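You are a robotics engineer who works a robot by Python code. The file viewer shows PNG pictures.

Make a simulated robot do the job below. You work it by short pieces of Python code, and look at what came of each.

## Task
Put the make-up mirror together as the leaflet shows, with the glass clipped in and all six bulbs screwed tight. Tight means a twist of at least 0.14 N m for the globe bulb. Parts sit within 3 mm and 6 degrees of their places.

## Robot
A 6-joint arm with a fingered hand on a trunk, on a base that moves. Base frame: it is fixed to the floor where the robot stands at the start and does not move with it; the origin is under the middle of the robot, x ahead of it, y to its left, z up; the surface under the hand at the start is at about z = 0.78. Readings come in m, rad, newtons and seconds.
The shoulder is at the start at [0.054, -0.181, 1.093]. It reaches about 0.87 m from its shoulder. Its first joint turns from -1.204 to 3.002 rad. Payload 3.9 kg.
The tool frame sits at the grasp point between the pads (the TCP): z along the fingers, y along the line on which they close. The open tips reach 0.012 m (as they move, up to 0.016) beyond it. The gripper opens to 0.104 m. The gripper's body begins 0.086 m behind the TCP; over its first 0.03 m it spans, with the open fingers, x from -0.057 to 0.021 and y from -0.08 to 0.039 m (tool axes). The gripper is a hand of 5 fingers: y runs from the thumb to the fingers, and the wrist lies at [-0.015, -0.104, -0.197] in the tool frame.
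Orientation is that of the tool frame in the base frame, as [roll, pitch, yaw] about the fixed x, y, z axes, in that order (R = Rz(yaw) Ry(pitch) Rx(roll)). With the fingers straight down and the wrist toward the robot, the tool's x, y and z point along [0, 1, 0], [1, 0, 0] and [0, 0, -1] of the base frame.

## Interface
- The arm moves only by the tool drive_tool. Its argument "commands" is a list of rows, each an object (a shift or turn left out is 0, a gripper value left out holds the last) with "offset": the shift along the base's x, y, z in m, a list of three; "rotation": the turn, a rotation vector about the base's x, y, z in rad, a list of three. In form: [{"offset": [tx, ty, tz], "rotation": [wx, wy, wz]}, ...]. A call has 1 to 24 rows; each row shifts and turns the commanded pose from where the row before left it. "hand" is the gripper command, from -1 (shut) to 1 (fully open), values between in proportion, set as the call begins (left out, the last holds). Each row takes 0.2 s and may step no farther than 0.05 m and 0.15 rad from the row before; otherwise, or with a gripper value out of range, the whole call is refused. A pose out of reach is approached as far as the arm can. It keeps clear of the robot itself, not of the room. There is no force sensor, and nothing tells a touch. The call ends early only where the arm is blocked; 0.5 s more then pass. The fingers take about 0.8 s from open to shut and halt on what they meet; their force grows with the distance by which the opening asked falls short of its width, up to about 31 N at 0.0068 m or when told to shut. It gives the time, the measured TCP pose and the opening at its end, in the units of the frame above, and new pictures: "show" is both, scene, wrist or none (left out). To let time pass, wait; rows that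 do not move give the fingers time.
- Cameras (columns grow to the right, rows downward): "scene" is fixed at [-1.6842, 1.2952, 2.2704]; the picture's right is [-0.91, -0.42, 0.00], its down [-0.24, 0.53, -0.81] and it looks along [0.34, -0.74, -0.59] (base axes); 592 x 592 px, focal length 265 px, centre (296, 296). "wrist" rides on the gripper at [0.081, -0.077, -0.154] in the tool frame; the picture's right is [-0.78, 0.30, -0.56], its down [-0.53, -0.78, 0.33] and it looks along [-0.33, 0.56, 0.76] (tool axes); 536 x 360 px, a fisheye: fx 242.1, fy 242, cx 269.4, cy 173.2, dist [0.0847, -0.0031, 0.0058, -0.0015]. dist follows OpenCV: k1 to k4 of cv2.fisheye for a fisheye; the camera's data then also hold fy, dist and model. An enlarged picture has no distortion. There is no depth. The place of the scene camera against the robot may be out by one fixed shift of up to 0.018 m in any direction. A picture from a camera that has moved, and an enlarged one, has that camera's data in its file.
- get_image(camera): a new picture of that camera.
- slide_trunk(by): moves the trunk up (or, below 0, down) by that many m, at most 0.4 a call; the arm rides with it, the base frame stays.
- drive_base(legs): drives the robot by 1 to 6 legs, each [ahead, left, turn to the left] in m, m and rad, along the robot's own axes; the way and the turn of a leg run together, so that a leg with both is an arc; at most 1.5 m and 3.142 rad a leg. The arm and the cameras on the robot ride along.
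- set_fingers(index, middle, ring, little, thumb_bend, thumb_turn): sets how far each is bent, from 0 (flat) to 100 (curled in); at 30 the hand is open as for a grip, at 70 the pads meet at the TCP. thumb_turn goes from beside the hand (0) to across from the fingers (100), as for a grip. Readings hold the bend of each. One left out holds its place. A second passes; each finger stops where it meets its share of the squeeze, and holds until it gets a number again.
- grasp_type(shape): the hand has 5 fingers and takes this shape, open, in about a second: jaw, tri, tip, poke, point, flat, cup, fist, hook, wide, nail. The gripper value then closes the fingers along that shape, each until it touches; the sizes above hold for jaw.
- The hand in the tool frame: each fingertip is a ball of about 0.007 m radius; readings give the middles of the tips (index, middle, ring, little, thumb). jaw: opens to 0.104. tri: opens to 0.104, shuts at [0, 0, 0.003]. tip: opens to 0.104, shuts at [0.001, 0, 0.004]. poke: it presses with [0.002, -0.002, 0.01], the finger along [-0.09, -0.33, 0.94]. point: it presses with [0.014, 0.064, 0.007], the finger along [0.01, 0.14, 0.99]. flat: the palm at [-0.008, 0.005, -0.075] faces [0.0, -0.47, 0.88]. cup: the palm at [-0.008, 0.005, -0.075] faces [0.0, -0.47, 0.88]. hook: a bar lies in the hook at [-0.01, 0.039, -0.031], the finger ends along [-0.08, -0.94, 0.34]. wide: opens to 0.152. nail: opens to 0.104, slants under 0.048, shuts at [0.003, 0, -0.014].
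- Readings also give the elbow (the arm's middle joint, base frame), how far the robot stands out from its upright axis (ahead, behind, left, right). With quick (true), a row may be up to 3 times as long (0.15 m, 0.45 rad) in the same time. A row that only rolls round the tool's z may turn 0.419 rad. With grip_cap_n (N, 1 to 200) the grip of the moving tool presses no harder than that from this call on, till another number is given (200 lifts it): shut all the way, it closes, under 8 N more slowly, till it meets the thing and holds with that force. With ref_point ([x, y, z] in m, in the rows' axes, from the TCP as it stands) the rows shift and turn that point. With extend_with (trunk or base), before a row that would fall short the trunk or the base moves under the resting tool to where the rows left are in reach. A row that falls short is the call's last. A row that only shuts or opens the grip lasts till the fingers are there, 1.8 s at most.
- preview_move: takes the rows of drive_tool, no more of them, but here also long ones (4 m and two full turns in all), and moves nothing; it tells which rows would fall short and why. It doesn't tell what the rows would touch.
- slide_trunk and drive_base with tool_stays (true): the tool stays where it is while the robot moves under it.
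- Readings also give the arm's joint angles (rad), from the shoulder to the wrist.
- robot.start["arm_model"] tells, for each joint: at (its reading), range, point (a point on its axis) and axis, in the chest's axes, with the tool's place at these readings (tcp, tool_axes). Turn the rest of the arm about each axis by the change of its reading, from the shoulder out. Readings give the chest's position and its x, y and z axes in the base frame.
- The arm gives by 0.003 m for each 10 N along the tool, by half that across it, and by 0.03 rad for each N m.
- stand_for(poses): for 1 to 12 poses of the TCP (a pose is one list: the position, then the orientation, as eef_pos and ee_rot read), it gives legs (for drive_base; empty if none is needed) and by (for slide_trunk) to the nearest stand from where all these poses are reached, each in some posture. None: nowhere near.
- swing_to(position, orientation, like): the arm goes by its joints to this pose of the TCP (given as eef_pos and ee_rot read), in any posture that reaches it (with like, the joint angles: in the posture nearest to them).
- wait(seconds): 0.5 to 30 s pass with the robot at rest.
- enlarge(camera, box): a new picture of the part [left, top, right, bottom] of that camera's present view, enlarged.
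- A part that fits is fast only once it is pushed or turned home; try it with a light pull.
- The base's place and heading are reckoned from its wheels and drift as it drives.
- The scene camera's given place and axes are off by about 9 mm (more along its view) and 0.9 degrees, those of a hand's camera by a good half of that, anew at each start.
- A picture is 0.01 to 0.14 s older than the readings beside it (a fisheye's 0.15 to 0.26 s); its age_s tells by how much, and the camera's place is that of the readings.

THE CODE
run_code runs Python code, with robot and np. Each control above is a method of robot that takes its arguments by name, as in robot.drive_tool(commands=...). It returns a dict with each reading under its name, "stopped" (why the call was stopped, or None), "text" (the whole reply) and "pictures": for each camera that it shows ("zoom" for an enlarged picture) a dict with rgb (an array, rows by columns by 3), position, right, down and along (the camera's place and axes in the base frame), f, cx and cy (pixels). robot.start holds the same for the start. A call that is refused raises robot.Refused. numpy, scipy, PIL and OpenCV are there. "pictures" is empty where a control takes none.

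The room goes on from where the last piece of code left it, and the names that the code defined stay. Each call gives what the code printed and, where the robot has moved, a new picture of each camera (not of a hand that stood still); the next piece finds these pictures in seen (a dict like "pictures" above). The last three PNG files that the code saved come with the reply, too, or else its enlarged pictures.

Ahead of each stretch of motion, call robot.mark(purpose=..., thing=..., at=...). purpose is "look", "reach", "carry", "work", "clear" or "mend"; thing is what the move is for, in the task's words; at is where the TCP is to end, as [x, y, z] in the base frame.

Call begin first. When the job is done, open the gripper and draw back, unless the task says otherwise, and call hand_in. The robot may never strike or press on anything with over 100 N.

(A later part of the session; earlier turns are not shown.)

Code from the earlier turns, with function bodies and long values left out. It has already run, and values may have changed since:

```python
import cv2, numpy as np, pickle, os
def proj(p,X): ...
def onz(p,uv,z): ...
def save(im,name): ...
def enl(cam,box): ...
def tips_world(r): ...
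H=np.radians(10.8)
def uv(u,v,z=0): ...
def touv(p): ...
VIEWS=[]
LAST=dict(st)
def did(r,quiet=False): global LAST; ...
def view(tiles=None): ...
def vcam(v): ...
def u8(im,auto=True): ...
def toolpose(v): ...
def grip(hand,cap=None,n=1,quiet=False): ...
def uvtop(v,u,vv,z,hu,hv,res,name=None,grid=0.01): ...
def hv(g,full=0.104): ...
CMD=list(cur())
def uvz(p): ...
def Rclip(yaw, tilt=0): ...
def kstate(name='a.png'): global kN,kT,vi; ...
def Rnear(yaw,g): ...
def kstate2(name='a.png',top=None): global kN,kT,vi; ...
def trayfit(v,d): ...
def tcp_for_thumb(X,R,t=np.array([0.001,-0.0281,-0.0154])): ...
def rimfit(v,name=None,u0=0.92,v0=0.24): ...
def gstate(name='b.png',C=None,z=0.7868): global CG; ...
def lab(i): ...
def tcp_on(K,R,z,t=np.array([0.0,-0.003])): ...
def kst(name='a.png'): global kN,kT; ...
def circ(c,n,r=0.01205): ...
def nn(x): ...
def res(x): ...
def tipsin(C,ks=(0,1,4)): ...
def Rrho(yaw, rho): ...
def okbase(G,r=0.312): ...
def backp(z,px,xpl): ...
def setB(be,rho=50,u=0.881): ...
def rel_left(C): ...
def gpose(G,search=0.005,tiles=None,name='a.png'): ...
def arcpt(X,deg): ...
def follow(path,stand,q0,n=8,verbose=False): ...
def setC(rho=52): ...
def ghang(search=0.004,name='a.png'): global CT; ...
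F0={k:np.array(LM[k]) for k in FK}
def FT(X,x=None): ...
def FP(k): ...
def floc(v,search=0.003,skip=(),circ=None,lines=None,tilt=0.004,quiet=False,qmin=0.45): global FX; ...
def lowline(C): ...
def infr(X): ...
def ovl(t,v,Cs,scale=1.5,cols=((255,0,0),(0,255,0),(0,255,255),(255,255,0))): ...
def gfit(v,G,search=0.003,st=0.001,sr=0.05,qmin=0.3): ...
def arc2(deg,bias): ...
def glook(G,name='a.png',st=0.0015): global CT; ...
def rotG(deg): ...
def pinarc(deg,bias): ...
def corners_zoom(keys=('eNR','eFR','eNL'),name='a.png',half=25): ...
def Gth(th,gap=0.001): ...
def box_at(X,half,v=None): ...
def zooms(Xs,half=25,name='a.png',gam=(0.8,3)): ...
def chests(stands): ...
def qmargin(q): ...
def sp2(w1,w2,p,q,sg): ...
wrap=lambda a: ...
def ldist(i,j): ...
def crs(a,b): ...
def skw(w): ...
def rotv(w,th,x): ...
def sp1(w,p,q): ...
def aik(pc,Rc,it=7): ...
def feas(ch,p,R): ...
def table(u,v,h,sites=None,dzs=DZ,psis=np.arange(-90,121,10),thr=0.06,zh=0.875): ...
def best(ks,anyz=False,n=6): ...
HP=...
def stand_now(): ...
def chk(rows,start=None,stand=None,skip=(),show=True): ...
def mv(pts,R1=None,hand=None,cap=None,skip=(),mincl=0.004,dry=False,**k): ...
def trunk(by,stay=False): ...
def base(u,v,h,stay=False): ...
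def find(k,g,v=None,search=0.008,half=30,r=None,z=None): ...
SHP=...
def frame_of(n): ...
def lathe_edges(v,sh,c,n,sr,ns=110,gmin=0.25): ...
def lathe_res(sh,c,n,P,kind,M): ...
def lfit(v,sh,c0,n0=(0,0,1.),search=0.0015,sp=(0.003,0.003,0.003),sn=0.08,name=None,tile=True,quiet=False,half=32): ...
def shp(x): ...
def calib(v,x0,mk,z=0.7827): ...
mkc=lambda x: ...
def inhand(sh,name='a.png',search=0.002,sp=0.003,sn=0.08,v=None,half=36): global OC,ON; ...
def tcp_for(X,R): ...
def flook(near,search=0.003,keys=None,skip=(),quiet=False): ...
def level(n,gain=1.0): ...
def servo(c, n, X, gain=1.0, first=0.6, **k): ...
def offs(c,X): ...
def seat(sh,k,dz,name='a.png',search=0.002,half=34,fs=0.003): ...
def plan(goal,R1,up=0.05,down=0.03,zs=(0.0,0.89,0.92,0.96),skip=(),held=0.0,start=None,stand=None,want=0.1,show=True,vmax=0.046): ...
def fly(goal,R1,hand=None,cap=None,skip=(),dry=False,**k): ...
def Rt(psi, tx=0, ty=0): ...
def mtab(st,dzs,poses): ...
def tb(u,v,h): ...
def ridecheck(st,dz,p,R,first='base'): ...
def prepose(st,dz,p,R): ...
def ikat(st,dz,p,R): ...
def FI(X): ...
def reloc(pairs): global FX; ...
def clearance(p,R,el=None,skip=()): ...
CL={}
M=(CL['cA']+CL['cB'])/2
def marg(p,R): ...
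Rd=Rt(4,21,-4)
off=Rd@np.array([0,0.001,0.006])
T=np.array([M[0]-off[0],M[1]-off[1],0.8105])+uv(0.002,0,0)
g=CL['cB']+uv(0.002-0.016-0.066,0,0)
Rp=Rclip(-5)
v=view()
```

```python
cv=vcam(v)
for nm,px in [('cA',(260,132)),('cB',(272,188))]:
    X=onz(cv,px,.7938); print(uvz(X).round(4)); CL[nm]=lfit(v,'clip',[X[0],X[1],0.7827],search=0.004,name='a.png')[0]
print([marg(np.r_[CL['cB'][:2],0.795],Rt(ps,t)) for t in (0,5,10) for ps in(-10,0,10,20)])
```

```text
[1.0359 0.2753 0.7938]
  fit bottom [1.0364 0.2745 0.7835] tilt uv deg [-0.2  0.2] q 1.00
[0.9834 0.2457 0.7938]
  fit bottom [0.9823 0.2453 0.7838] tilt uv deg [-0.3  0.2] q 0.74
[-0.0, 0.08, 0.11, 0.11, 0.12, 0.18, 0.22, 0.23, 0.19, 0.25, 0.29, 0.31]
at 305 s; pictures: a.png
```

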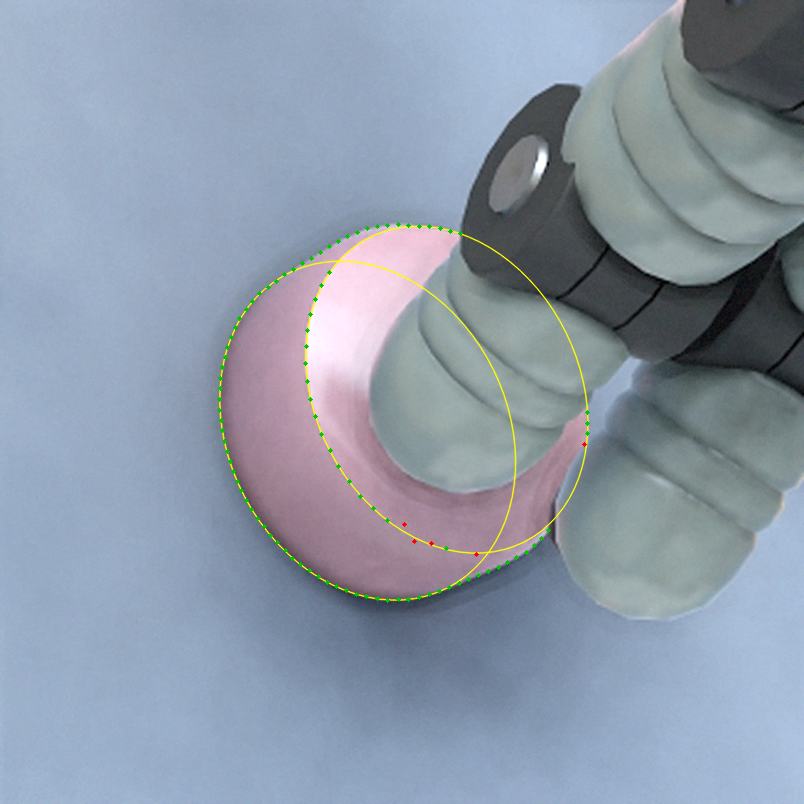

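```python
c=CL['cB']; Rp=Rt(10,2); t_=c-Rp@np.array([0,0,0.013])
robot.mark(purpose='reach',thing='clip',at=[float(x) for x in t_])
mv([np.r_[t_[:2],0.819]+uv(-0.001,0.001,0),np.r_[t_[:2],0.799]+uv(-0.001,0.001,0)],Rp,vmax=0.016,blend=0.006,rot_span=(0,0.6))
v=view(); c,n,q=lfit(v,'clip',c,search=0.003,name='a.png'); p_,R_=toolpose(v); print(((c-p_)@R_*1000).round(1))
```

```text
chk n 5 margin 0.18@5 dq 0.13 clear 0.050 sill@3
  t 306.8 tcp [0.9834 0.2463 0.7972] gap 0.0404  defl uvz mm [ 2.5  0.1 -1.8] rot [-0.0009 -0.0009  0.0032]
  fit bottom [0.9811 0.2463 0.7806] tilt uv deg [-0.3  0.1] q 1.00
[ 0.3 -3.4 16.2]
at 307 s; pictures: scene, wrist, a.png
```

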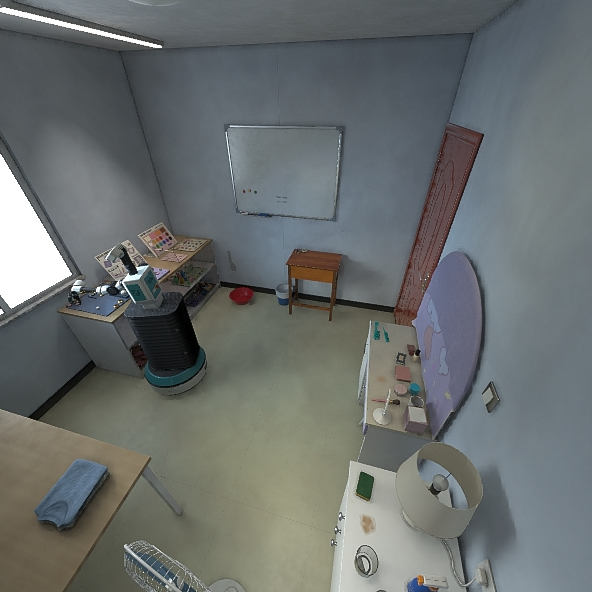

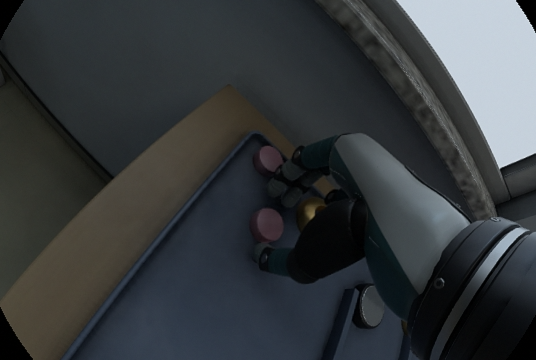

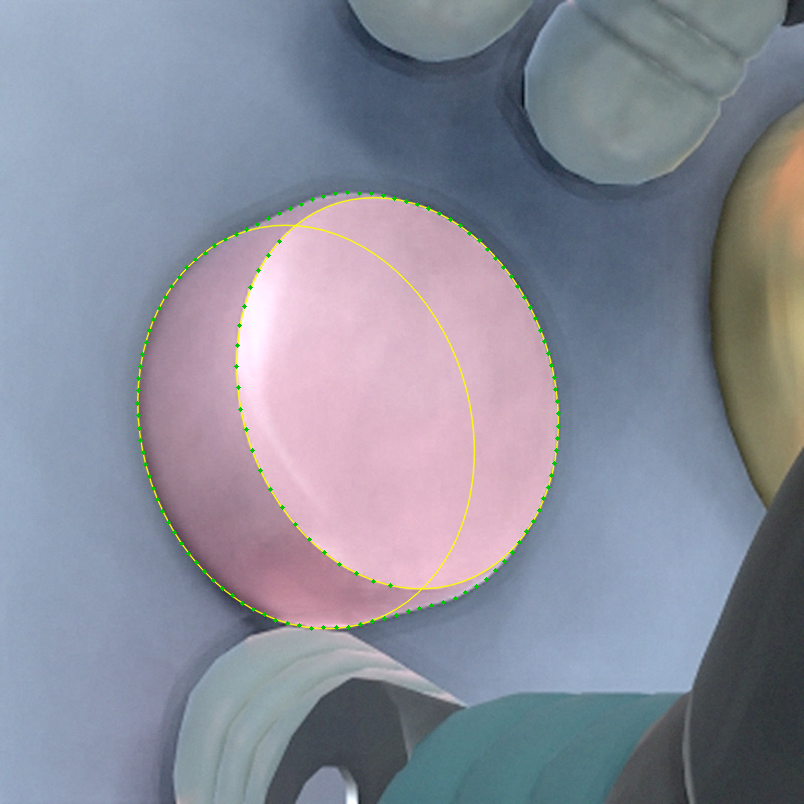

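```python
def centre(c,want,v=None,**k):
    p_,R_=toolpose(v or VIEWS[-1]); d=c-p_-R_@np.array(want); return mv(CMD[0]+d,vmax=0.006,**k)
centre(c,[0,-0.0005,0.0128])
grip(-1,10,n=2); OC=np.array([0,0,.013]); ON=np.array([0,0,-1.]); c,n,q=inhand('clip')
for ps in range(-70,10,10): print(ps,[marg(FP('pfr')+[0,0,d],Rt(ps)) for d in (0.0,0.04)],clearance(FP('pfr')+[0,0,0.005],Rt(ps)),[marg(FP('pfl')+[0,0,d],Rt(ps)) for d in (0.0,0.04)],clearance(FP('pfl')+[0,0,0.005],Rt(ps)))
```

```text
chk n 1 margin 0.18@0 dq 0.02 clear 0.060 sill@0
  t 307.3 tcp [0.9798 0.2454 0.796 ] gap 0.0402  defl uvz mm [ 1.8 -0.6  0.5] rot [-0.0015 -0.003   0.0032]
t 309.0 stop None pos [0.9169, 0.4254, 0.796] rot [3.107, 0.002, 1.935] gap 0.0202 q [1.129, -0.052, 0.0, 0.695, -0.162, -1.026, 0.209] base [0.1494, 0.2435, 0.508] elbow [0.5249, 0.2682, 0.9772]
  tips [[0.0091, 0.0124, 0.0042], [-0.0093, 0.0115, 0.0027], [-0.0255, -0.0071, -0.0585], [-0.0361, -0.0083, -0.064], [0.0004, -0.0242, 0.0031]] [66.0, 66.0, 97.0, 98.0, 58.0, 100.0]
  fit bottom [0.9773 0.2496 0.7897] tilt uv deg [-10.1 -10.2] q 0.12
  in tool [ 5.4 -2.8  5.9] [-0.145 -0.172 -0.974] gap 0.0202
-70 [0.39, 0.43] (np.float64(0.05009282752703685), 'leaflet') [0.43, 0.34] (np.float64(0.0500013778329506), 'leaflet')
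-60 [0.45, 0.44] (np.float64(0.04704814867910313), 'leaflet') [0.51, 0.42] (np.float64(0.04695669898501831), 'leaflet')
-50 [0.41, 0.35] (np.float64(0.04457639225410638), 'leaflet') [0.51, 0.45] (np.float64(0.044484942560022764), 'leaflet')
-40 [0.34, 0.26] (np.float64(0.04275266132022926), 'leaflet') [0.43, 0.35] (np.float64(0.04266121162614683), 'leaflet')
-30 [0.28, 0.18] (np.float64(0.04068709452995907), 'leaflet') [0.34, 0.23] (np.float64(0.04059564483593836), 'leaflet')
-20 [0.24, 0.13] (np.float64(0.03916949658874548), 'leaflet') [0.26, 0.11] (np.float64(0.0390780468947296), 'leaflet')
-10 [0.24, 0.13] (np.float64(0.038900792940884665), 'leaflet') [0.21, -0.02] (np.float64(0.03880934324686969), 'leaflet')
0 [0.26, 0.18] (np.float64(0.03914006618876466), 'leaflet') [0.19, 0.01] (np.float64(0.039048616494748875), 'leaflet')
at 309 s; pictures: scene, wrist, a.png
```

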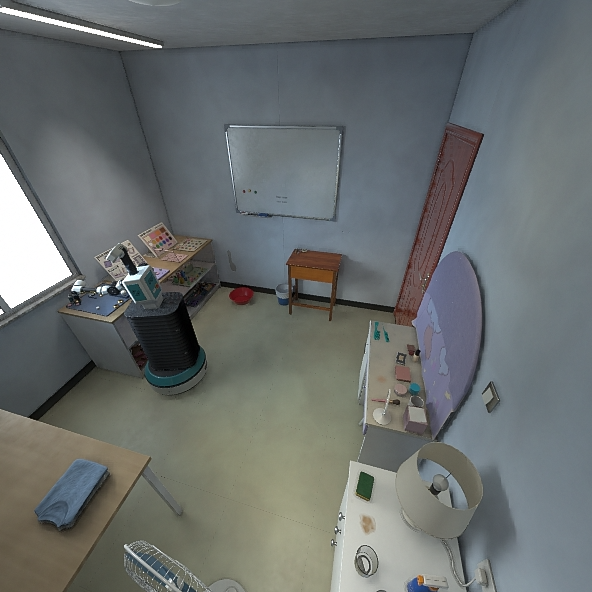

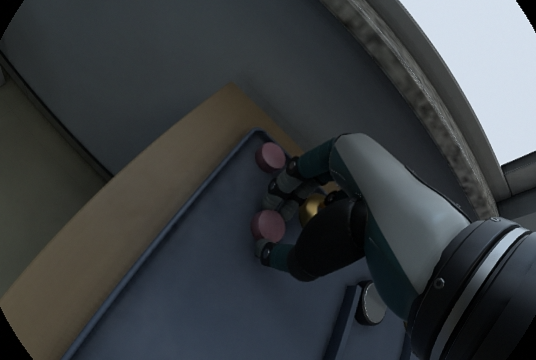

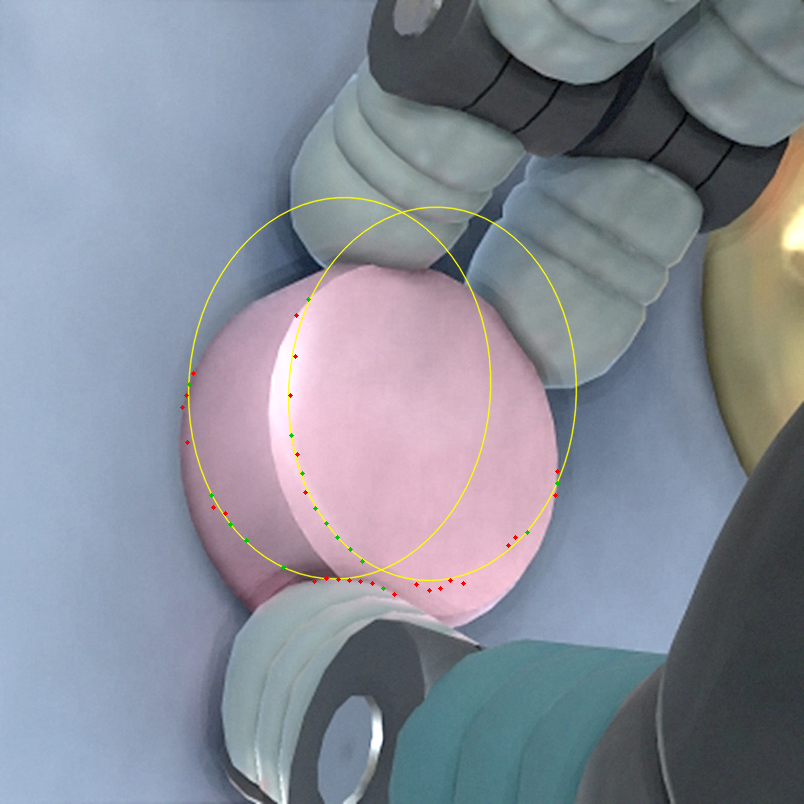

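```python
OC=np.array([0,-0.0045,.0135]); c,n,q=inhand('clip',search=0.003)
```

```text
fit bottom [0.9763 0.2438 0.7815] tilt uv deg [0.1 0.3] q 0.73
  in tool [-0.2 -5.  14.1] [ 0.003  0.036 -0.999] gap 0.0202
at 309 s; pictures: a.png
```

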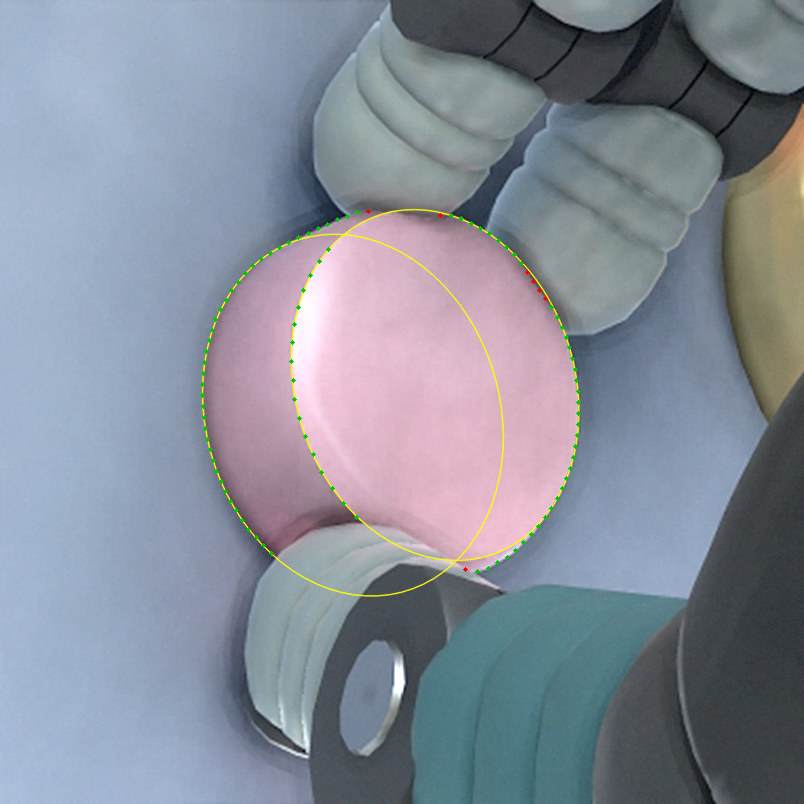

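```python
R=Rt(-45,2); G=tcp_for(FP('pfr')+[0,0,.025],R)
robot.mark(purpose='carry',thing='clip',at=[float(x) for x in tcp_for(FP('pfr')-[0,0,.0073],R)])
fly(G,R,up=0.05,down=0.03,held=0.01)
v=view(); cv=vcam(v); im=cv2.resize(u8(v['cam']['rgb'].astype(float)**0.8*3),None,fx=2,fy=2)
for k in F0: cv2.circle(im,tuple(int(a*2) for a in proj(cv,FP(k))),3,(255,0,0),-1)
save(im,'a.png')
```

```text
plan cost 17.0 margin 0.19 clear 0.031 n 17 z 0.89 off 0.00 (0.08, 0.92)
  chk n 17 margin 0.19@0 dq 0.18 clear 0.031 leaflet@10
  t 313.6 tcp [ 0.8329 -0.3547  0.8486] gap 0.0001  defl uvz mm [ 0.2 -0.7 -1.3] rot [-0.004   0.0016 -0.0019]
at 314 s; pictures: scene, wrist, a.png
```

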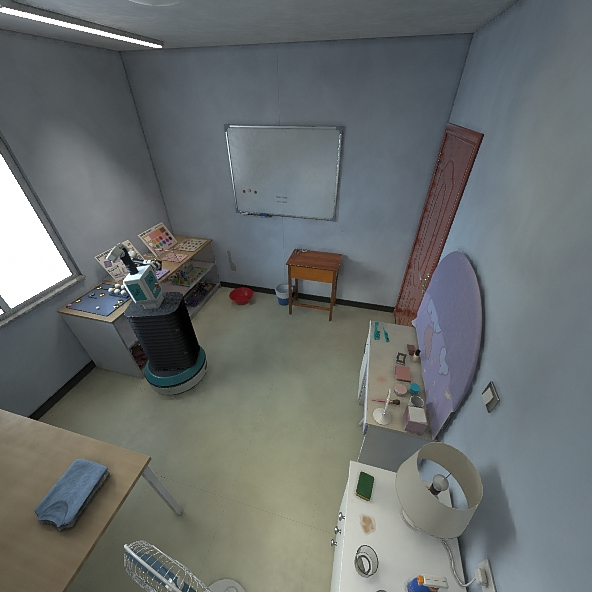

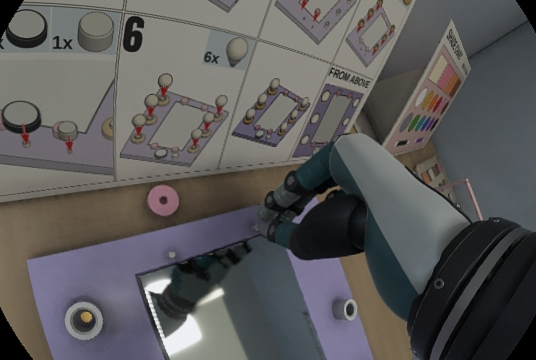

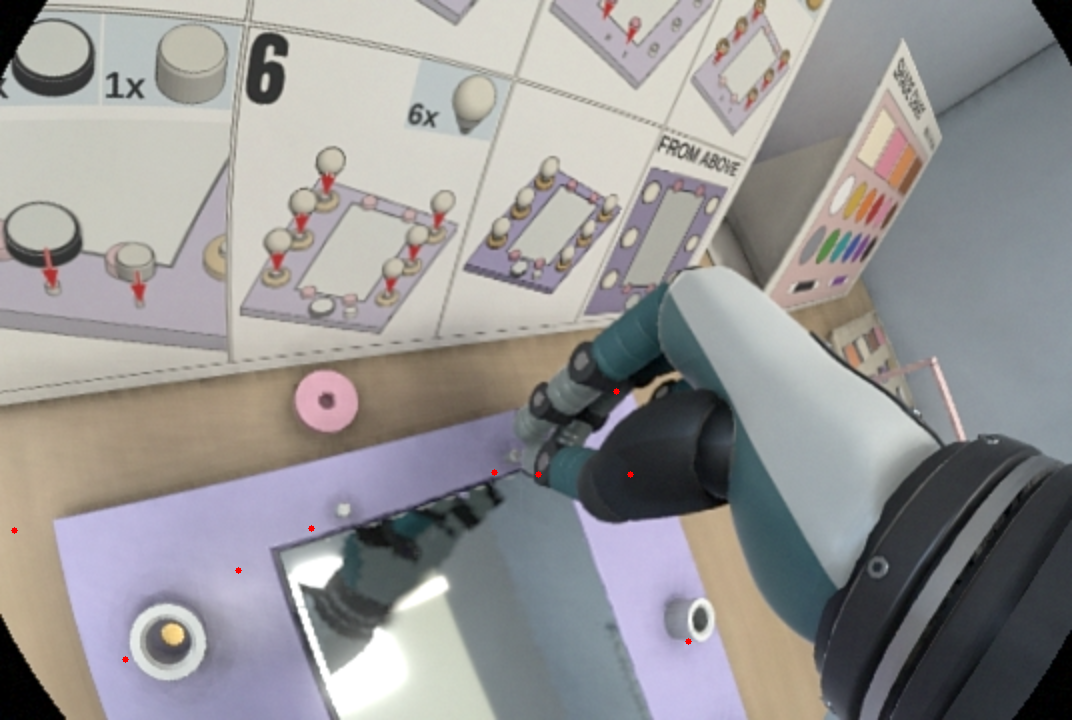

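```python
reloc([(touv(F0['sLf']),touv(onz(cv,(83.5,320.5),.8211))),(touv(F0['sRm']),touv(onz(cv,(349,309.5),.8211))),(touv(F0['pfl']),touv(onz(cv,(172,255),.8107)))])
v=flook(FP('pfr'),search=0.004); cv=vcam(v)
X=onz(cv,(163,200),.7911); print(uvz(X),uvz(FI(X)))
SHP['pilc']={'prof':[(0.01306,0),(0.01398,0.00225),(0.01398,0.01115)],'top':None,'col':(1,-0.5,-0.5),'thr':2}
c,n,q=lfit(v,'pilc',[X[0],X[1],0.78],search=0.003,name='b.png',sn=0.02); CL['cB']=c; print('true',uvz(FI(c)).round(4),{k:uvz(F0[k]).round(4) for k in('oFL','oFR')})
v['tiles']+= [enl('wrist',b) for b in([60,130,190,260],[150,130,280,260],[100,230,230,360],[200,230,330,360])]
uvtop(v,0.88,-0.29,0.785,0.07,0.1,0.0002,name='a.png');
```

```text
FX [-0.0188 -0.0287] -1.96 [ 0.6  0.8 -1.1 -1.8  0.4  1.   0.1]
frame ['sLf', 'sRm', 'oFRoFL'] rms 0.14 shift uvz mm [-19.8 -29.7  -0. ] rot deg [-0.02 -0.02 -1.9 ]
[ 0.8838 -0.2935  0.7911] [ 0.9027 -0.2581  0.7911]
  fit bottom [ 0.8838 -0.2943  0.7793] tilt uv deg [-0.2  0.2] q 1.00
true [ 0.9026 -0.2588  0.7793] {'oFL': array([ 0.8765, -0.1452,  0.8034]), 'oFR': array([ 0.8759, -0.4344,  0.8034])}
at 316 s; pictures: b.png, a.png
```

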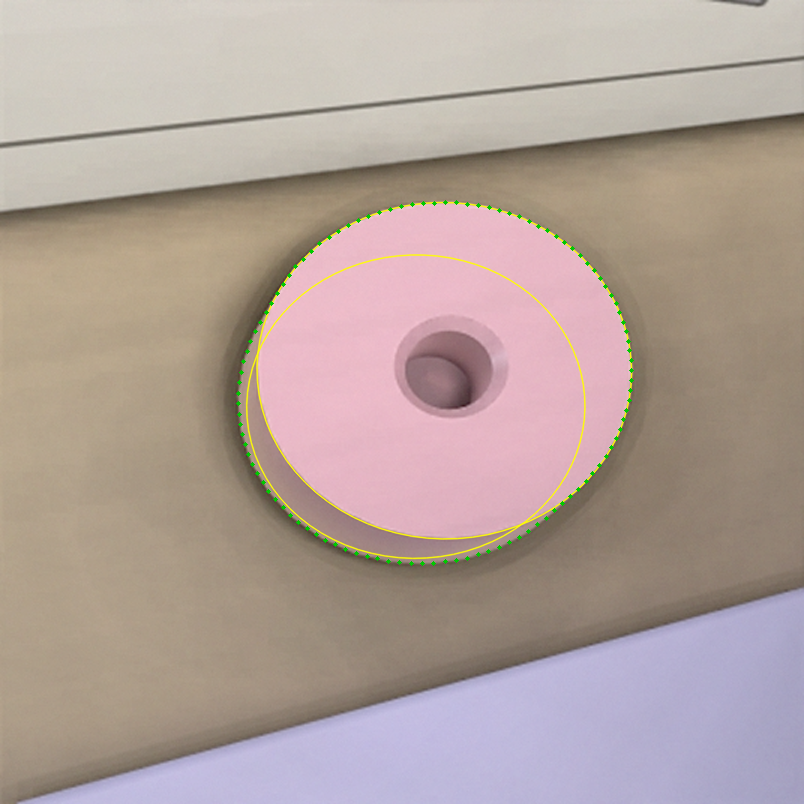

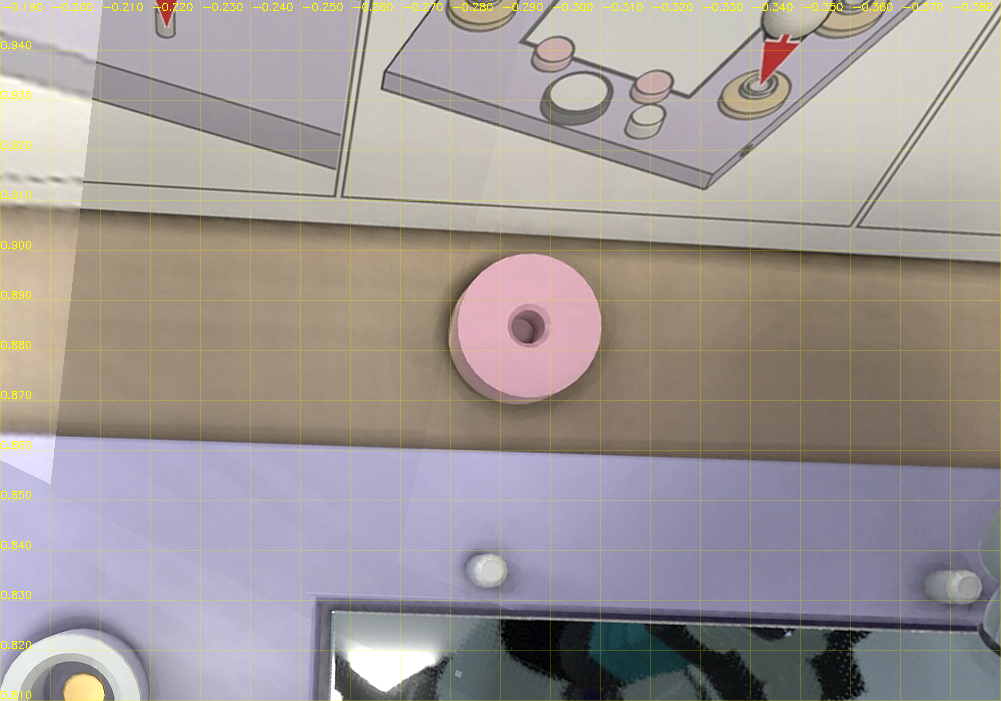

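```python
print(HP.round(3)); 
c=CL['cB']
print('pick'); 
for ty in(15,25,35,45): print(ty,[(marg(c+[0,0,.012],Rt(ps,0,ty)),marg(c+[0,0,.07]+uv(-0.02,0),Rt(ps,0,ty))) for ps in(-100,-90,-80,-70)],clearance(c+[0,0,.012],Rt(-90,0,ty)))
print('release')
for (u_,v_) in[(0.85,0.24),(0.92,0.24),(0.8,0.22),(0.88,0.17),(0.95,0.24)]:
    for ty in(-45,-55,-65):
        print(u_,v_,ty,' '.join('%5.2f'%marg(uv(u_,v_,0.80),Rt(ps,0,ty)) for ps in range(-90,91,15)))
```

```text
[[ 0.008  0.026  0.004  0.011]
 [-0.009  0.026  0.004  0.011]
 [ 0.    -0.026  0.003  0.011]
 [ 0.008  0.045 -0.03   0.011]
 [-0.009  0.045 -0.03   0.011]
 [ 0.005  0.035 -0.08   0.017]
 [-0.04   0.03  -0.075  0.017]
 [-0.045  0.015 -0.04   0.012]
 [-0.028  0.02  -0.035  0.012]
 [ 0.    -0.038 -0.018  0.012]
 [ 0.    -0.055 -0.075  0.025]
 [-0.02  -0.02  -0.11   0.045]
 [ 0.081 -0.077 -0.154  0.035]
 [-0.015 -0.104 -0.197  0.065]]
pick
15 [(0.21, 0.39), (0.31, 0.45), (0.38, 0.53), (0.43, 0.5)] (np.float64(0.00364678643368117), 'leaflet')
25 [(0.37, 0.46), (0.44, 0.55), (0.49, 0.46), (0.51, 0.34)] (np.float64(0.004139233803569264), 'leaflet')
35 [(0.46, 0.56), (0.52, 0.47), (0.55, 0.32), (0.48, 0.13)] (np.float64(0.0048809431045517306), 'leaflet')
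45 [(0.51, 0.56), (0.55, 0.41), (0.53, 0.2), (0.4, -1)] (np.float64(0.005849377874792824), 'leaflet')
release
0.85 0.24 -45 -1.00 -1.00 -1.00 -1.00 -1.00  0.04 -0.09 -0.20 -0.26 -0.25 -0.15  0.03  0.27
0.85 0.24 -55 -1.00 -1.00 -1.00 -1.00 -1.00 -1.00 -0.07 -0.21 -0.29 -0.33 -0.27 -0.08  0.18
0.85 0.24 -65 -1.00 -1.00 -1.00 -1.00 -1.00 -1.00 -0.02 -0.19 -0.29 -0.35 -0.34 -0.17  0.11
0.92 0.24 -45 -1.00 -1.00 -1.00 -1.00 -1.00 -1.00 -1.00  0.08  0.02  0.03  0.10  0.26  0.45
0.92 0.24 -55 -1.00 -1.00 -1.00 -1.00 -1.00 -1.00 -1.00  0.09 -0.01 -0.04  0.01  0.16  0.37
0.92 0.24 -65 -1.00 -1.00 -1.00 -1.00 -1.00 -1.00 -1.00 -0.02 -0.01 -0.06 -0.05  0.08  0.32
0.8 0.22 -45 -1.00 -1.00 -1.00 -1.00  0.02 -0.14 -0.28 -0.39 -0.45 -0.43 -0.31 -0.08  0.21
0.8 0.22 -55 -1.00 -1.00 -1.00 -1.00 -1.00 -0.10 -0.27 -0.40 -0.49 -0.52 -0.44 -0.21  0.12
0.8 0.22 -65 -1.00 -1.00 -1.00 -1.00 -1.00 -0.04 -0.23 -0.38 -0.49 -0.55 -0.52 -0.31  0.04
0.88 0.17 -45 -1.00 -1.00 -1.00 -1.00 -1.00  0.12  0.10  0.03  0.01  0.06  0.20  0.40  0.63
0.88 0.17 -55 -1.00 -1.00 -1.00 -1.00 -1.00 -0.18  0.10 -0.00 -0.05 -0.03  0.08  0.30  0.57
0.88 0.17 -65 -1.00 -1.00 -1.00 -1.00 -1.00 -1.00  0.12 -0.01 -0.07 -0.08 -0.00  0.21  0.51
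0.95 0.24 -45 -1.00 -1.00 -1.00 -1.00 -1.00 -1.00 -1.00  0.04  0.14  0.13  0.20  0.34  0.48
0.95 0.24 -55 -1.00 -1.00 -1.00 -1.00 -1.00 -1.00 -1.00 -0.17  0.11  0.07  0.11  0.25  0.45
0.95 0.24 -65 -1.00 -1.00 -1.00 -1.00 -1.00 -1.00 -1.00 -1.00  0.11  0.06  0.06  0.18  0.40
at 316 s; pictures: none, as the robot has not moved
```

```python
print('pick'); 
for ty in(-25,-33,-40): print(ty,[(marg(c+[0,0,.012],Rt(ps,0,ty)),marg(c+[0,0,.07]+uv(-0.03,0),Rt(ps,0,ty))) for ps in(60,70,80,90,100)])
print(ikat(touv(np.r_[stand_now()[:2],0]).tolist()+[np.degrees(stand_now()[2]-H)],stand_now()[3],c+[0,0,.012],Rt(80,0,-33)))
print('release')
for (u_,v_) in[(0.85,0.22),(0.92,0.22),(0.88,0.17),(0.96,0.22),(0.93,0.06),(0.9,-0.06)]:
    for ty in(47,):
        print(u_,v_,ty,' '.join('%5.2f'%marg(uv(u_,v_,0.80),Rt(ps,0,ty)) for ps in range(-120,91,15)))
s=robot.enlarge(camera='scene',box=[100,225,200,325])['pictures']['zoom']; save(s['rgb'],'c.png')
z=enl('wrist',[130,230,260,360]); save(z['rgb'],'b.png')
```

```text
pick
-25 [(0.11, 0.23), (-1, 0.28), (-1, -1), (-1, -1), (-1, -1)]
-33 [(0.34, 0.05), (0.11, 0.18), (-1, 0.26), (-1, -1), (-1, -1)]
-40 [(0.32, -1), (0.3, 0.03), (-1, 0.19), (-1, 0.07), (-1, -1)]
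ok 0 m 0.02 q [ 1.06  0.99  0.    0.38  1.35 -1.39 -2.24] elbow [ 0.533 -0.157  1.044] clear (np.float64(0.001734515356607392), 'leaflet')
release
0.85 0.22 47  0.01 -0.14 -0.23 -0.26 -0.22 -0.10  0.11  0.36  0.59  0.70  0.55  0.30 -1.00 -1.00 -1.00
0.92 0.22 47 -1.00 -0.00  0.04  0.01  0.04  0.14  0.31  0.51  0.59  0.44 -1.00 -1.00 -1.00 -1.00 -1.00
0.88 0.17 47  0.08  0.03 -0.03 -0.03  0.04  0.19  0.39  0.62  0.73  0.60  0.39 -1.00 -1.00 -1.00 -1.00
0.96 0.22 47 -1.00 -1.00  0.09  0.15  0.18  0.26  0.41  0.53  0.43  0.14 -1.00 -1.00 -1.00 -1.00 -1.00
0.93 0.06 47  0.08  0.33  0.37  0.42  0.53  0.68  0.63  0.64  0.51  0.23 -1.00 -1.00 -1.00 -1.00 -1.00
0.9 -0.06 47  0.37  0.53  0.64  0.72  0.72  0.55  0.44  0.51  0.45 -1.00 -1.00 -1.00 -1.00 -1.00 -1.00
at 316 s; pictures: c.png, b.png
```

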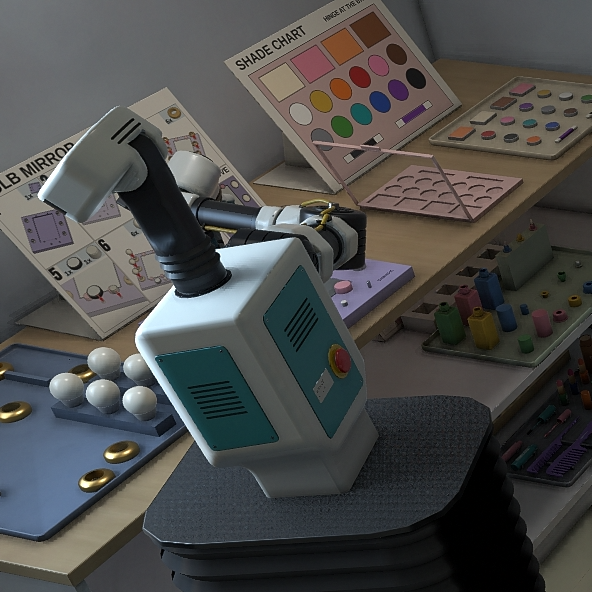

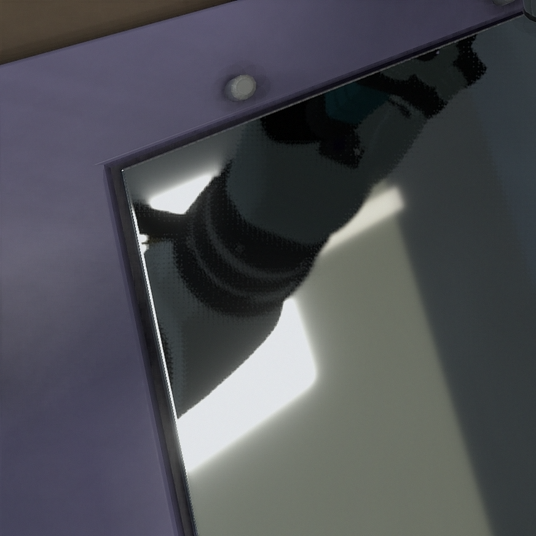

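```python
c=CL['cB']; Rg=Rt(-91,0,17); t_=c+[0,0,0.0075]-Rg@np.array([0.001,0,0.0065]); print(uvz(t_))
robot.mark(purpose='mend',thing='clip',at=[float(x) for x in t_])
r=did(robot.grasp_type(shape='tip'),quiet=True); print(r['fingertips'],r['bend'])
hov=t_-Rg[:,2]*0.028
mv([np.r_[hov[:2]*0.7+CMD[0][:2]*0.3,0.85],hov],Rg,hand=hv(0.042),cap=6,vmax=0.025,rot_span=(0,0.75))
v=flook(FP('pfl'),search=0.003); c,n,q=lfit(v,'pilc',c,search=0.003,name='a.png',sn=0.02); p_,R_=toolpose(v); print(((c-p_)@R_*1000).round(1),LAST['fingertips'])
```

```text
[ 0.8809 -0.2942  0.7928]
[[0.0024, 0.0556, 0.0028], [-0.0083, -0.004, -0.0471], [-0.0251, -0.0066, -0.0593], [-0.0355, -0.0083, -0.0648], [-0.0003, -0.0564, 0.0032]] [33.0, 93.0, 98.0, 99.0, 32.0, 97.0]
  chk n 11 margin 0.30@0 dq 0.11 clear 0.026 leaflet@11
  t 319.8 tcp [ 0.874  -0.2933  0.8185] gap 0.0435  defl uvz mm [ 1.3  0.8 -1. ] rot [-0.0025  0.0017  0.0022]
numpy/_core/fromnumeric.py:3860: RuntimeWarning: Mean of empty slice.
  return _methods._mean(a, axis=axis, dtype=dtype,
numpy/_core/_methods.py:144: RuntimeWarning: invalid value encountered in scalar divide
  ret = ret.dtype.type(ret / rcount)
frame [] rms nan shift uvz mm [-17.9 -28.8  -0. ] rot deg [ 0.    0.   -1.52]
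  fit bottom [ 0.8825 -0.2925  0.7805] tilt uv deg [0.2 0.5] q 1.00
[-2.1 -3.3 39.8] [[0.0007, 0.0285, 0.0038], [-0.0083, -0.004, -0.0471], [-0.0253, -0.007, -0.0555], [-0.0354, -0.0084, -0.0609], [0.0002, -0.0287, 0.0031]]
at 320 s; pictures: scene, wrist, a.png
```

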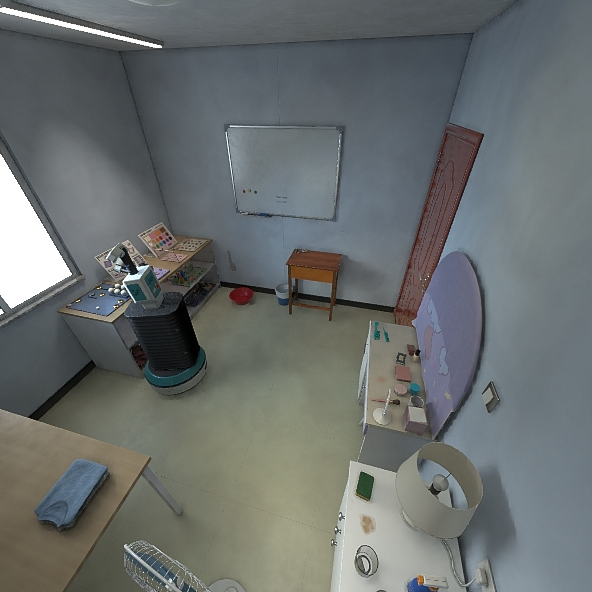

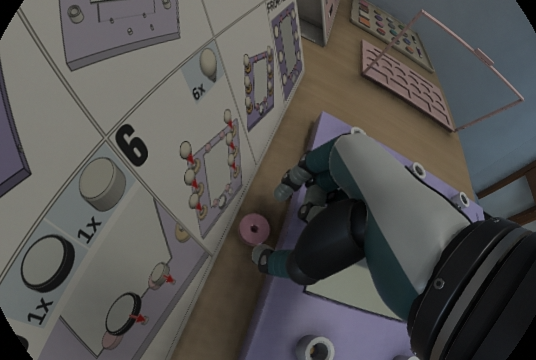

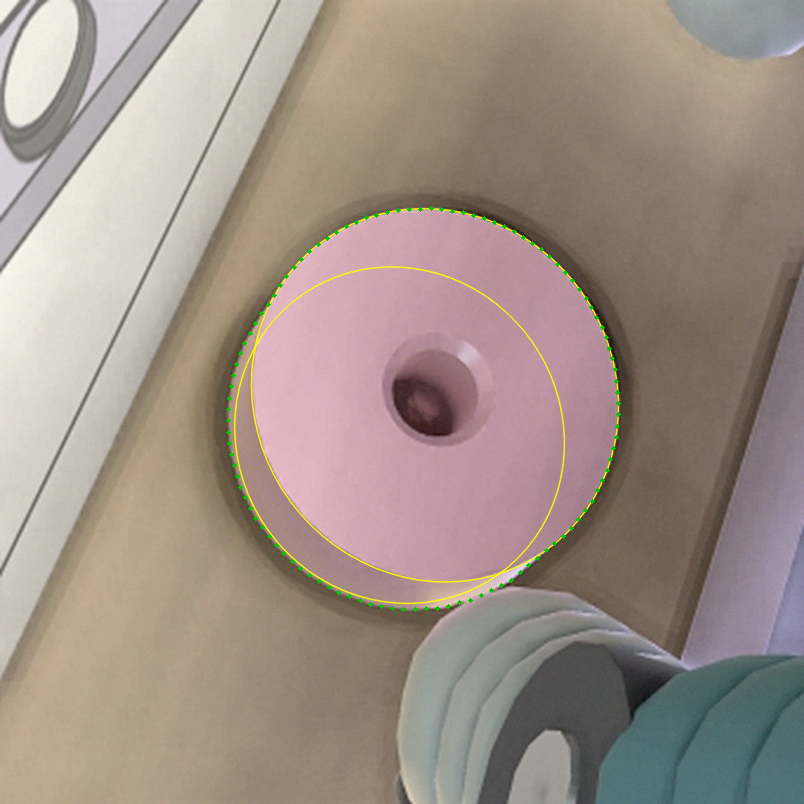

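```python
FX=np.r_[uv(-0.0198,-0.0297)[:2],0,0,0,np.radians(-1.9)]
want=np.array([-0.0018,-0.0003,0.0135]); d=c-p_-R_@want
mv([CMD[0]+d*[1,1,0.6]-Rg[:,2]*[0.01,0.01,0],CMD[0]+d],vmax=0.008,blend=0.005)
v=view(); c,n,q=lfit(v,'pilc',c,search=0.003,name='a.png',sn=0.02,half=45); p_,R_=toolpose(v); print(((c-p_)@R_*1000).round(1),LAST['fingertips'])
```

```text
chk n 5 margin 0.36@5 dq 0.03 clear 0.009 leaflet@5
  t 321.0 tcp [ 0.8818 -0.2917  0.7927] gap 0.0434  defl uvz mm [ 1.7 -0.5 -1.5] rot [-0.0025  0.0017  0.0022]
  fit bottom [ 0.8836 -0.2927  0.7775] tilt uv deg [0.2 0.2] q 1.00
[-1.6 -0.6 14.6] [[0.0007, 0.0285, 0.0038], [-0.0083, -0.004, -0.0471], [-0.0253, -0.007, -0.0555], [-0.0354, -0.0084, -0.0609], [0.0002, -0.0287, 0.0031]]
at 321 s; pictures: scene, wrist, a.png
```

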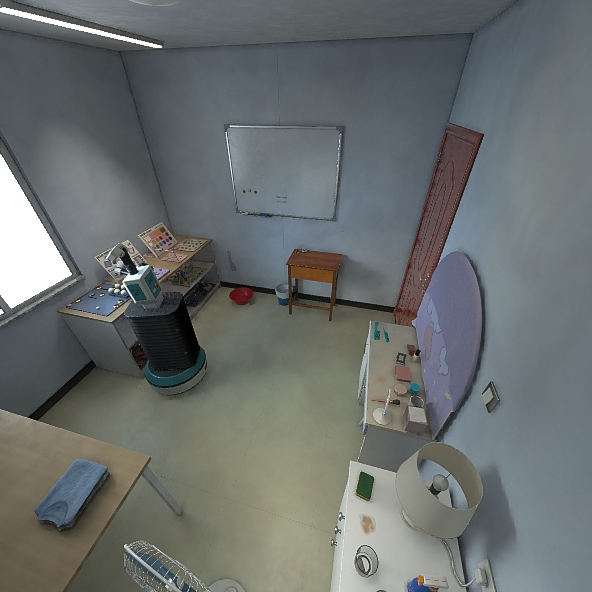

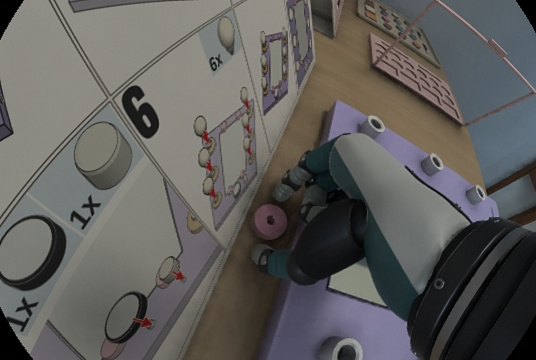

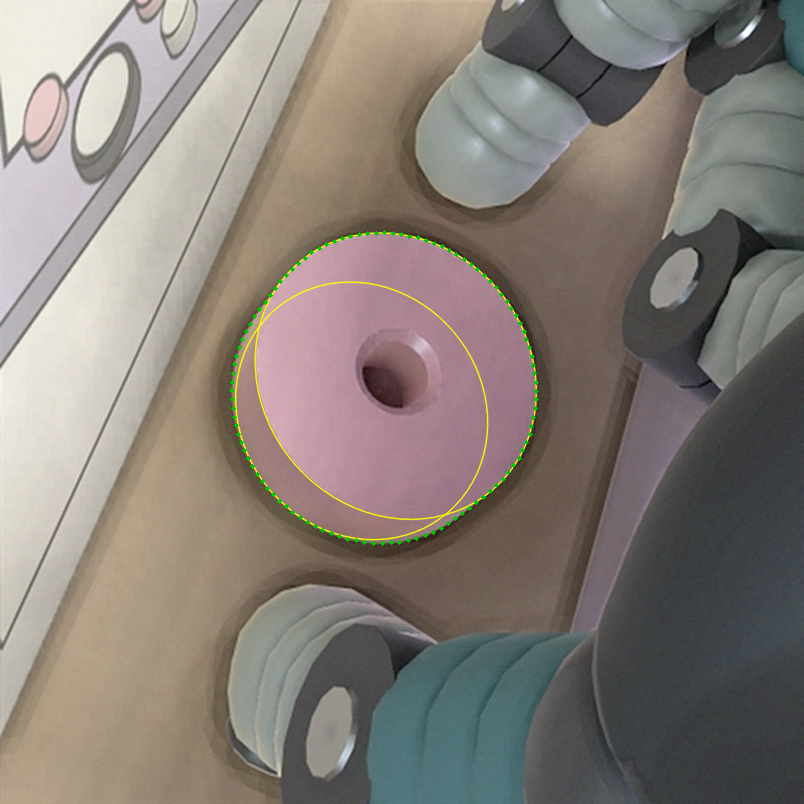

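```python
mv(CMD[0]+[0,0,-0.0015],vmax=0.004)
grip(-1,6,n=2); OC=np.array([-0.0018,-0.0006,0.0133]); ON=R_.T@np.array([0,0,1.]); c,n,q=inhand('pilc',search=0.003,sn=0.05)
```

```text
chk n 1 margin 0.36@1 dq 0.00 clear 0.008 leaflet@1
  t 321.6 tcp [ 0.8823 -0.2907  0.7933] gap 0.0415  defl uvz mm [2.2 0.6 0.6] rot [-0.0005  0.0017  0.0028]
t 323.3 stop None pos [0.9209, -0.1202, 0.7919] rot [-3.139, -0.296, 0.171] gap 0.0271 q [0.71, 0.712, 0.0, 0.979, -0.065, -1.391, 1.655] base [0.1494, 0.2435, 0.508] elbow [0.5223, -0.0013, 0.9365]
  tips [[-0.0003, 0.0191, 0.004], [-0.0092, -0.0034, -0.0544], [-0.025, -0.0077, -0.0622], [-0.0363, -0.0082, -0.0673], [0.001, -0.0203, 0.003]] [62.0, 97.0, 99.0, 100.0, 59.0, 100.0]
  fit bottom [ 0.8831 -0.2906  0.7795] tilt uv deg [-0.2  0.1] q 0.77
  in tool [-1.8 -1.6 12.3] [ 0.288 -0.003 -0.958] gap 0.0271
at 323 s; pictures: scene, wrist, a.png
```

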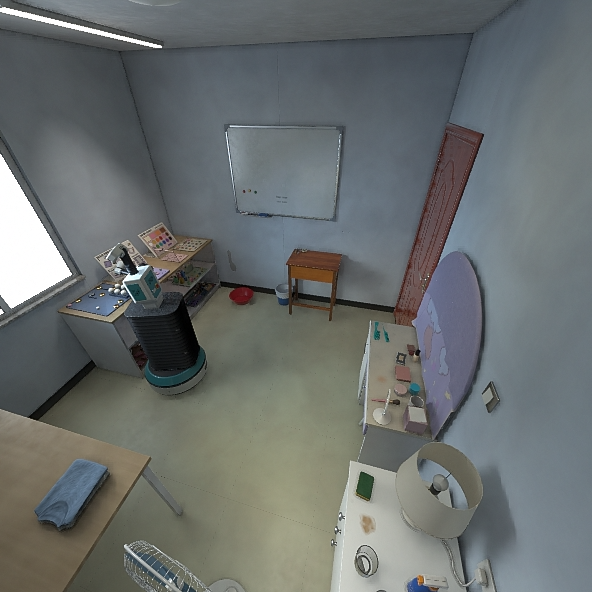

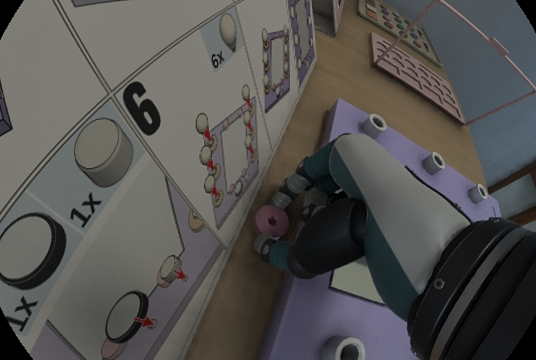

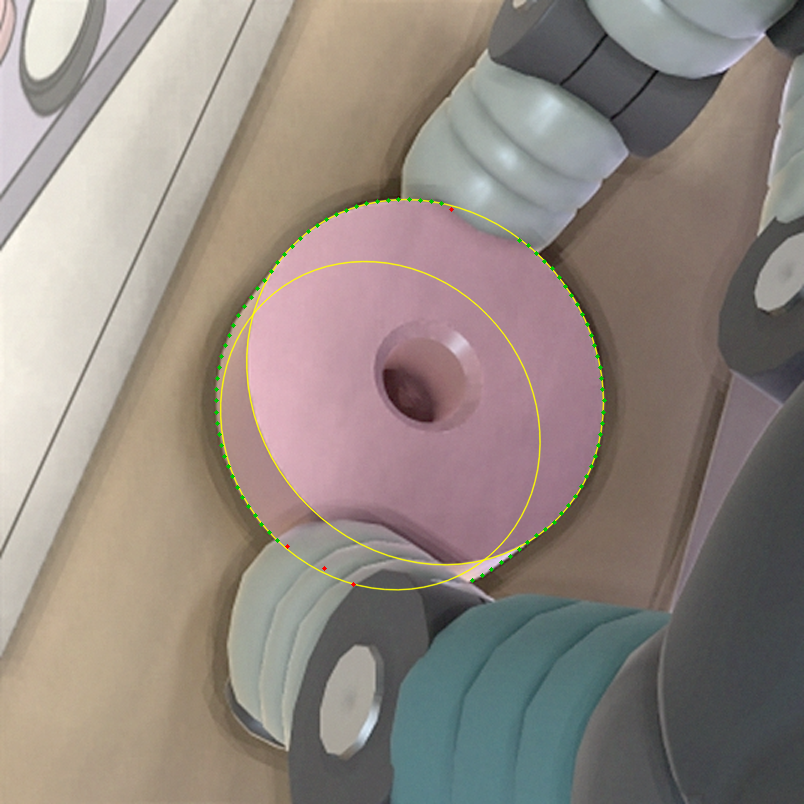

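```python
robot.mark(purpose='mend',thing='clip',at=[float(x) for x in uv(0.92,0.21,0.80)])
mv([CMD[0]+uv(-0.002,0,0.02),CMD[0]+uv(-0.015,0,0.055)],vmax=0.02)
c,n,q=inhand('pilc',search=0.003,sn=0.05)
for ps in(60,70,80,90):
  for tx in(0,-12):
    R=Rt(ps,tx,-54); print(ps,tx,'axis',uvz(R@ON).round(2),'cam',uvz(R@HP[12,:3]).round(3),[marg(uv(u_,0.21,z),R) for u_ in(0.9,0.94) for z in(0.797,0.84)],clearance(uv(0.93,0.21,0.797),R))
```

```text
chk n 5 margin 0.36@0 dq 0.06 clear 0.008 leaflet@0
  t 324.7 tcp [ 0.8675 -0.2905  0.8451] gap 0.0236  defl uvz mm [ 2.4  0.7 -2.6] rot [-0.0006 -0.0013  0.0008]
  fit bottom [ 0.8682 -0.2917  0.832 ] tilt uv deg [0.2 0.1] q 0.72
  in tool [-2.5 -0.5 13.4] [ 0.296 -0.    -0.955] gap 0.0236
60 0 axis [-0.82  0.47  0.32] cam [-0.188  0.019  0.025] [0.03, 0.03, 0.16, 0.17] (np.float64(0.09472034245759614), 'b2')
60 -12 axis [-0.79  0.53  0.31] cam [-0.184  0.025  0.04 ] [0.02, 0.02, 0.15, 0.16] (np.float64(0.12441500780224699), 'b1')
70 0 axis [-0.89  0.32  0.32] cam [-0.188 -0.013  0.025] [0.14, 0.15, 0.26, 0.27] (np.float64(0.06863361274049876), 'b1')
70 -12 axis [-0.87  0.39  0.31] cam [-0.186 -0.007  0.04 ] [0.09, 0.1, 0.22, 0.23] (np.float64(0.09990096292048431), 'b1')
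80 0 axis [-0.93  0.16  0.32] cam [-0.183 -0.046  0.025] [0.28, 0.3, 0.38, 0.41] (np.float64(0.04396282767226509), 'b1')
80 -12 axis [-0.92  0.23  0.31] cam [-0.182 -0.039  0.04 ] [0.2, 0.22, 0.31, 0.33] (np.float64(0.07691142492308292), 'b1')
90 0 axis [-0.95 -0.    0.32] cam [-0.172 -0.077  0.025] [0.44, 0.47, 0.53, 0.54] (np.float64(0.024187493902865898), 'b1')
90 -12 axis [-0.95  0.07  0.31] cam [-0.172 -0.07   0.04 ] [0.33, 0.36, 0.43, 0.45] (np.float64(0.0461406716653458), 'b1')
at 325 s; pictures: scene, wrist, a.png
```

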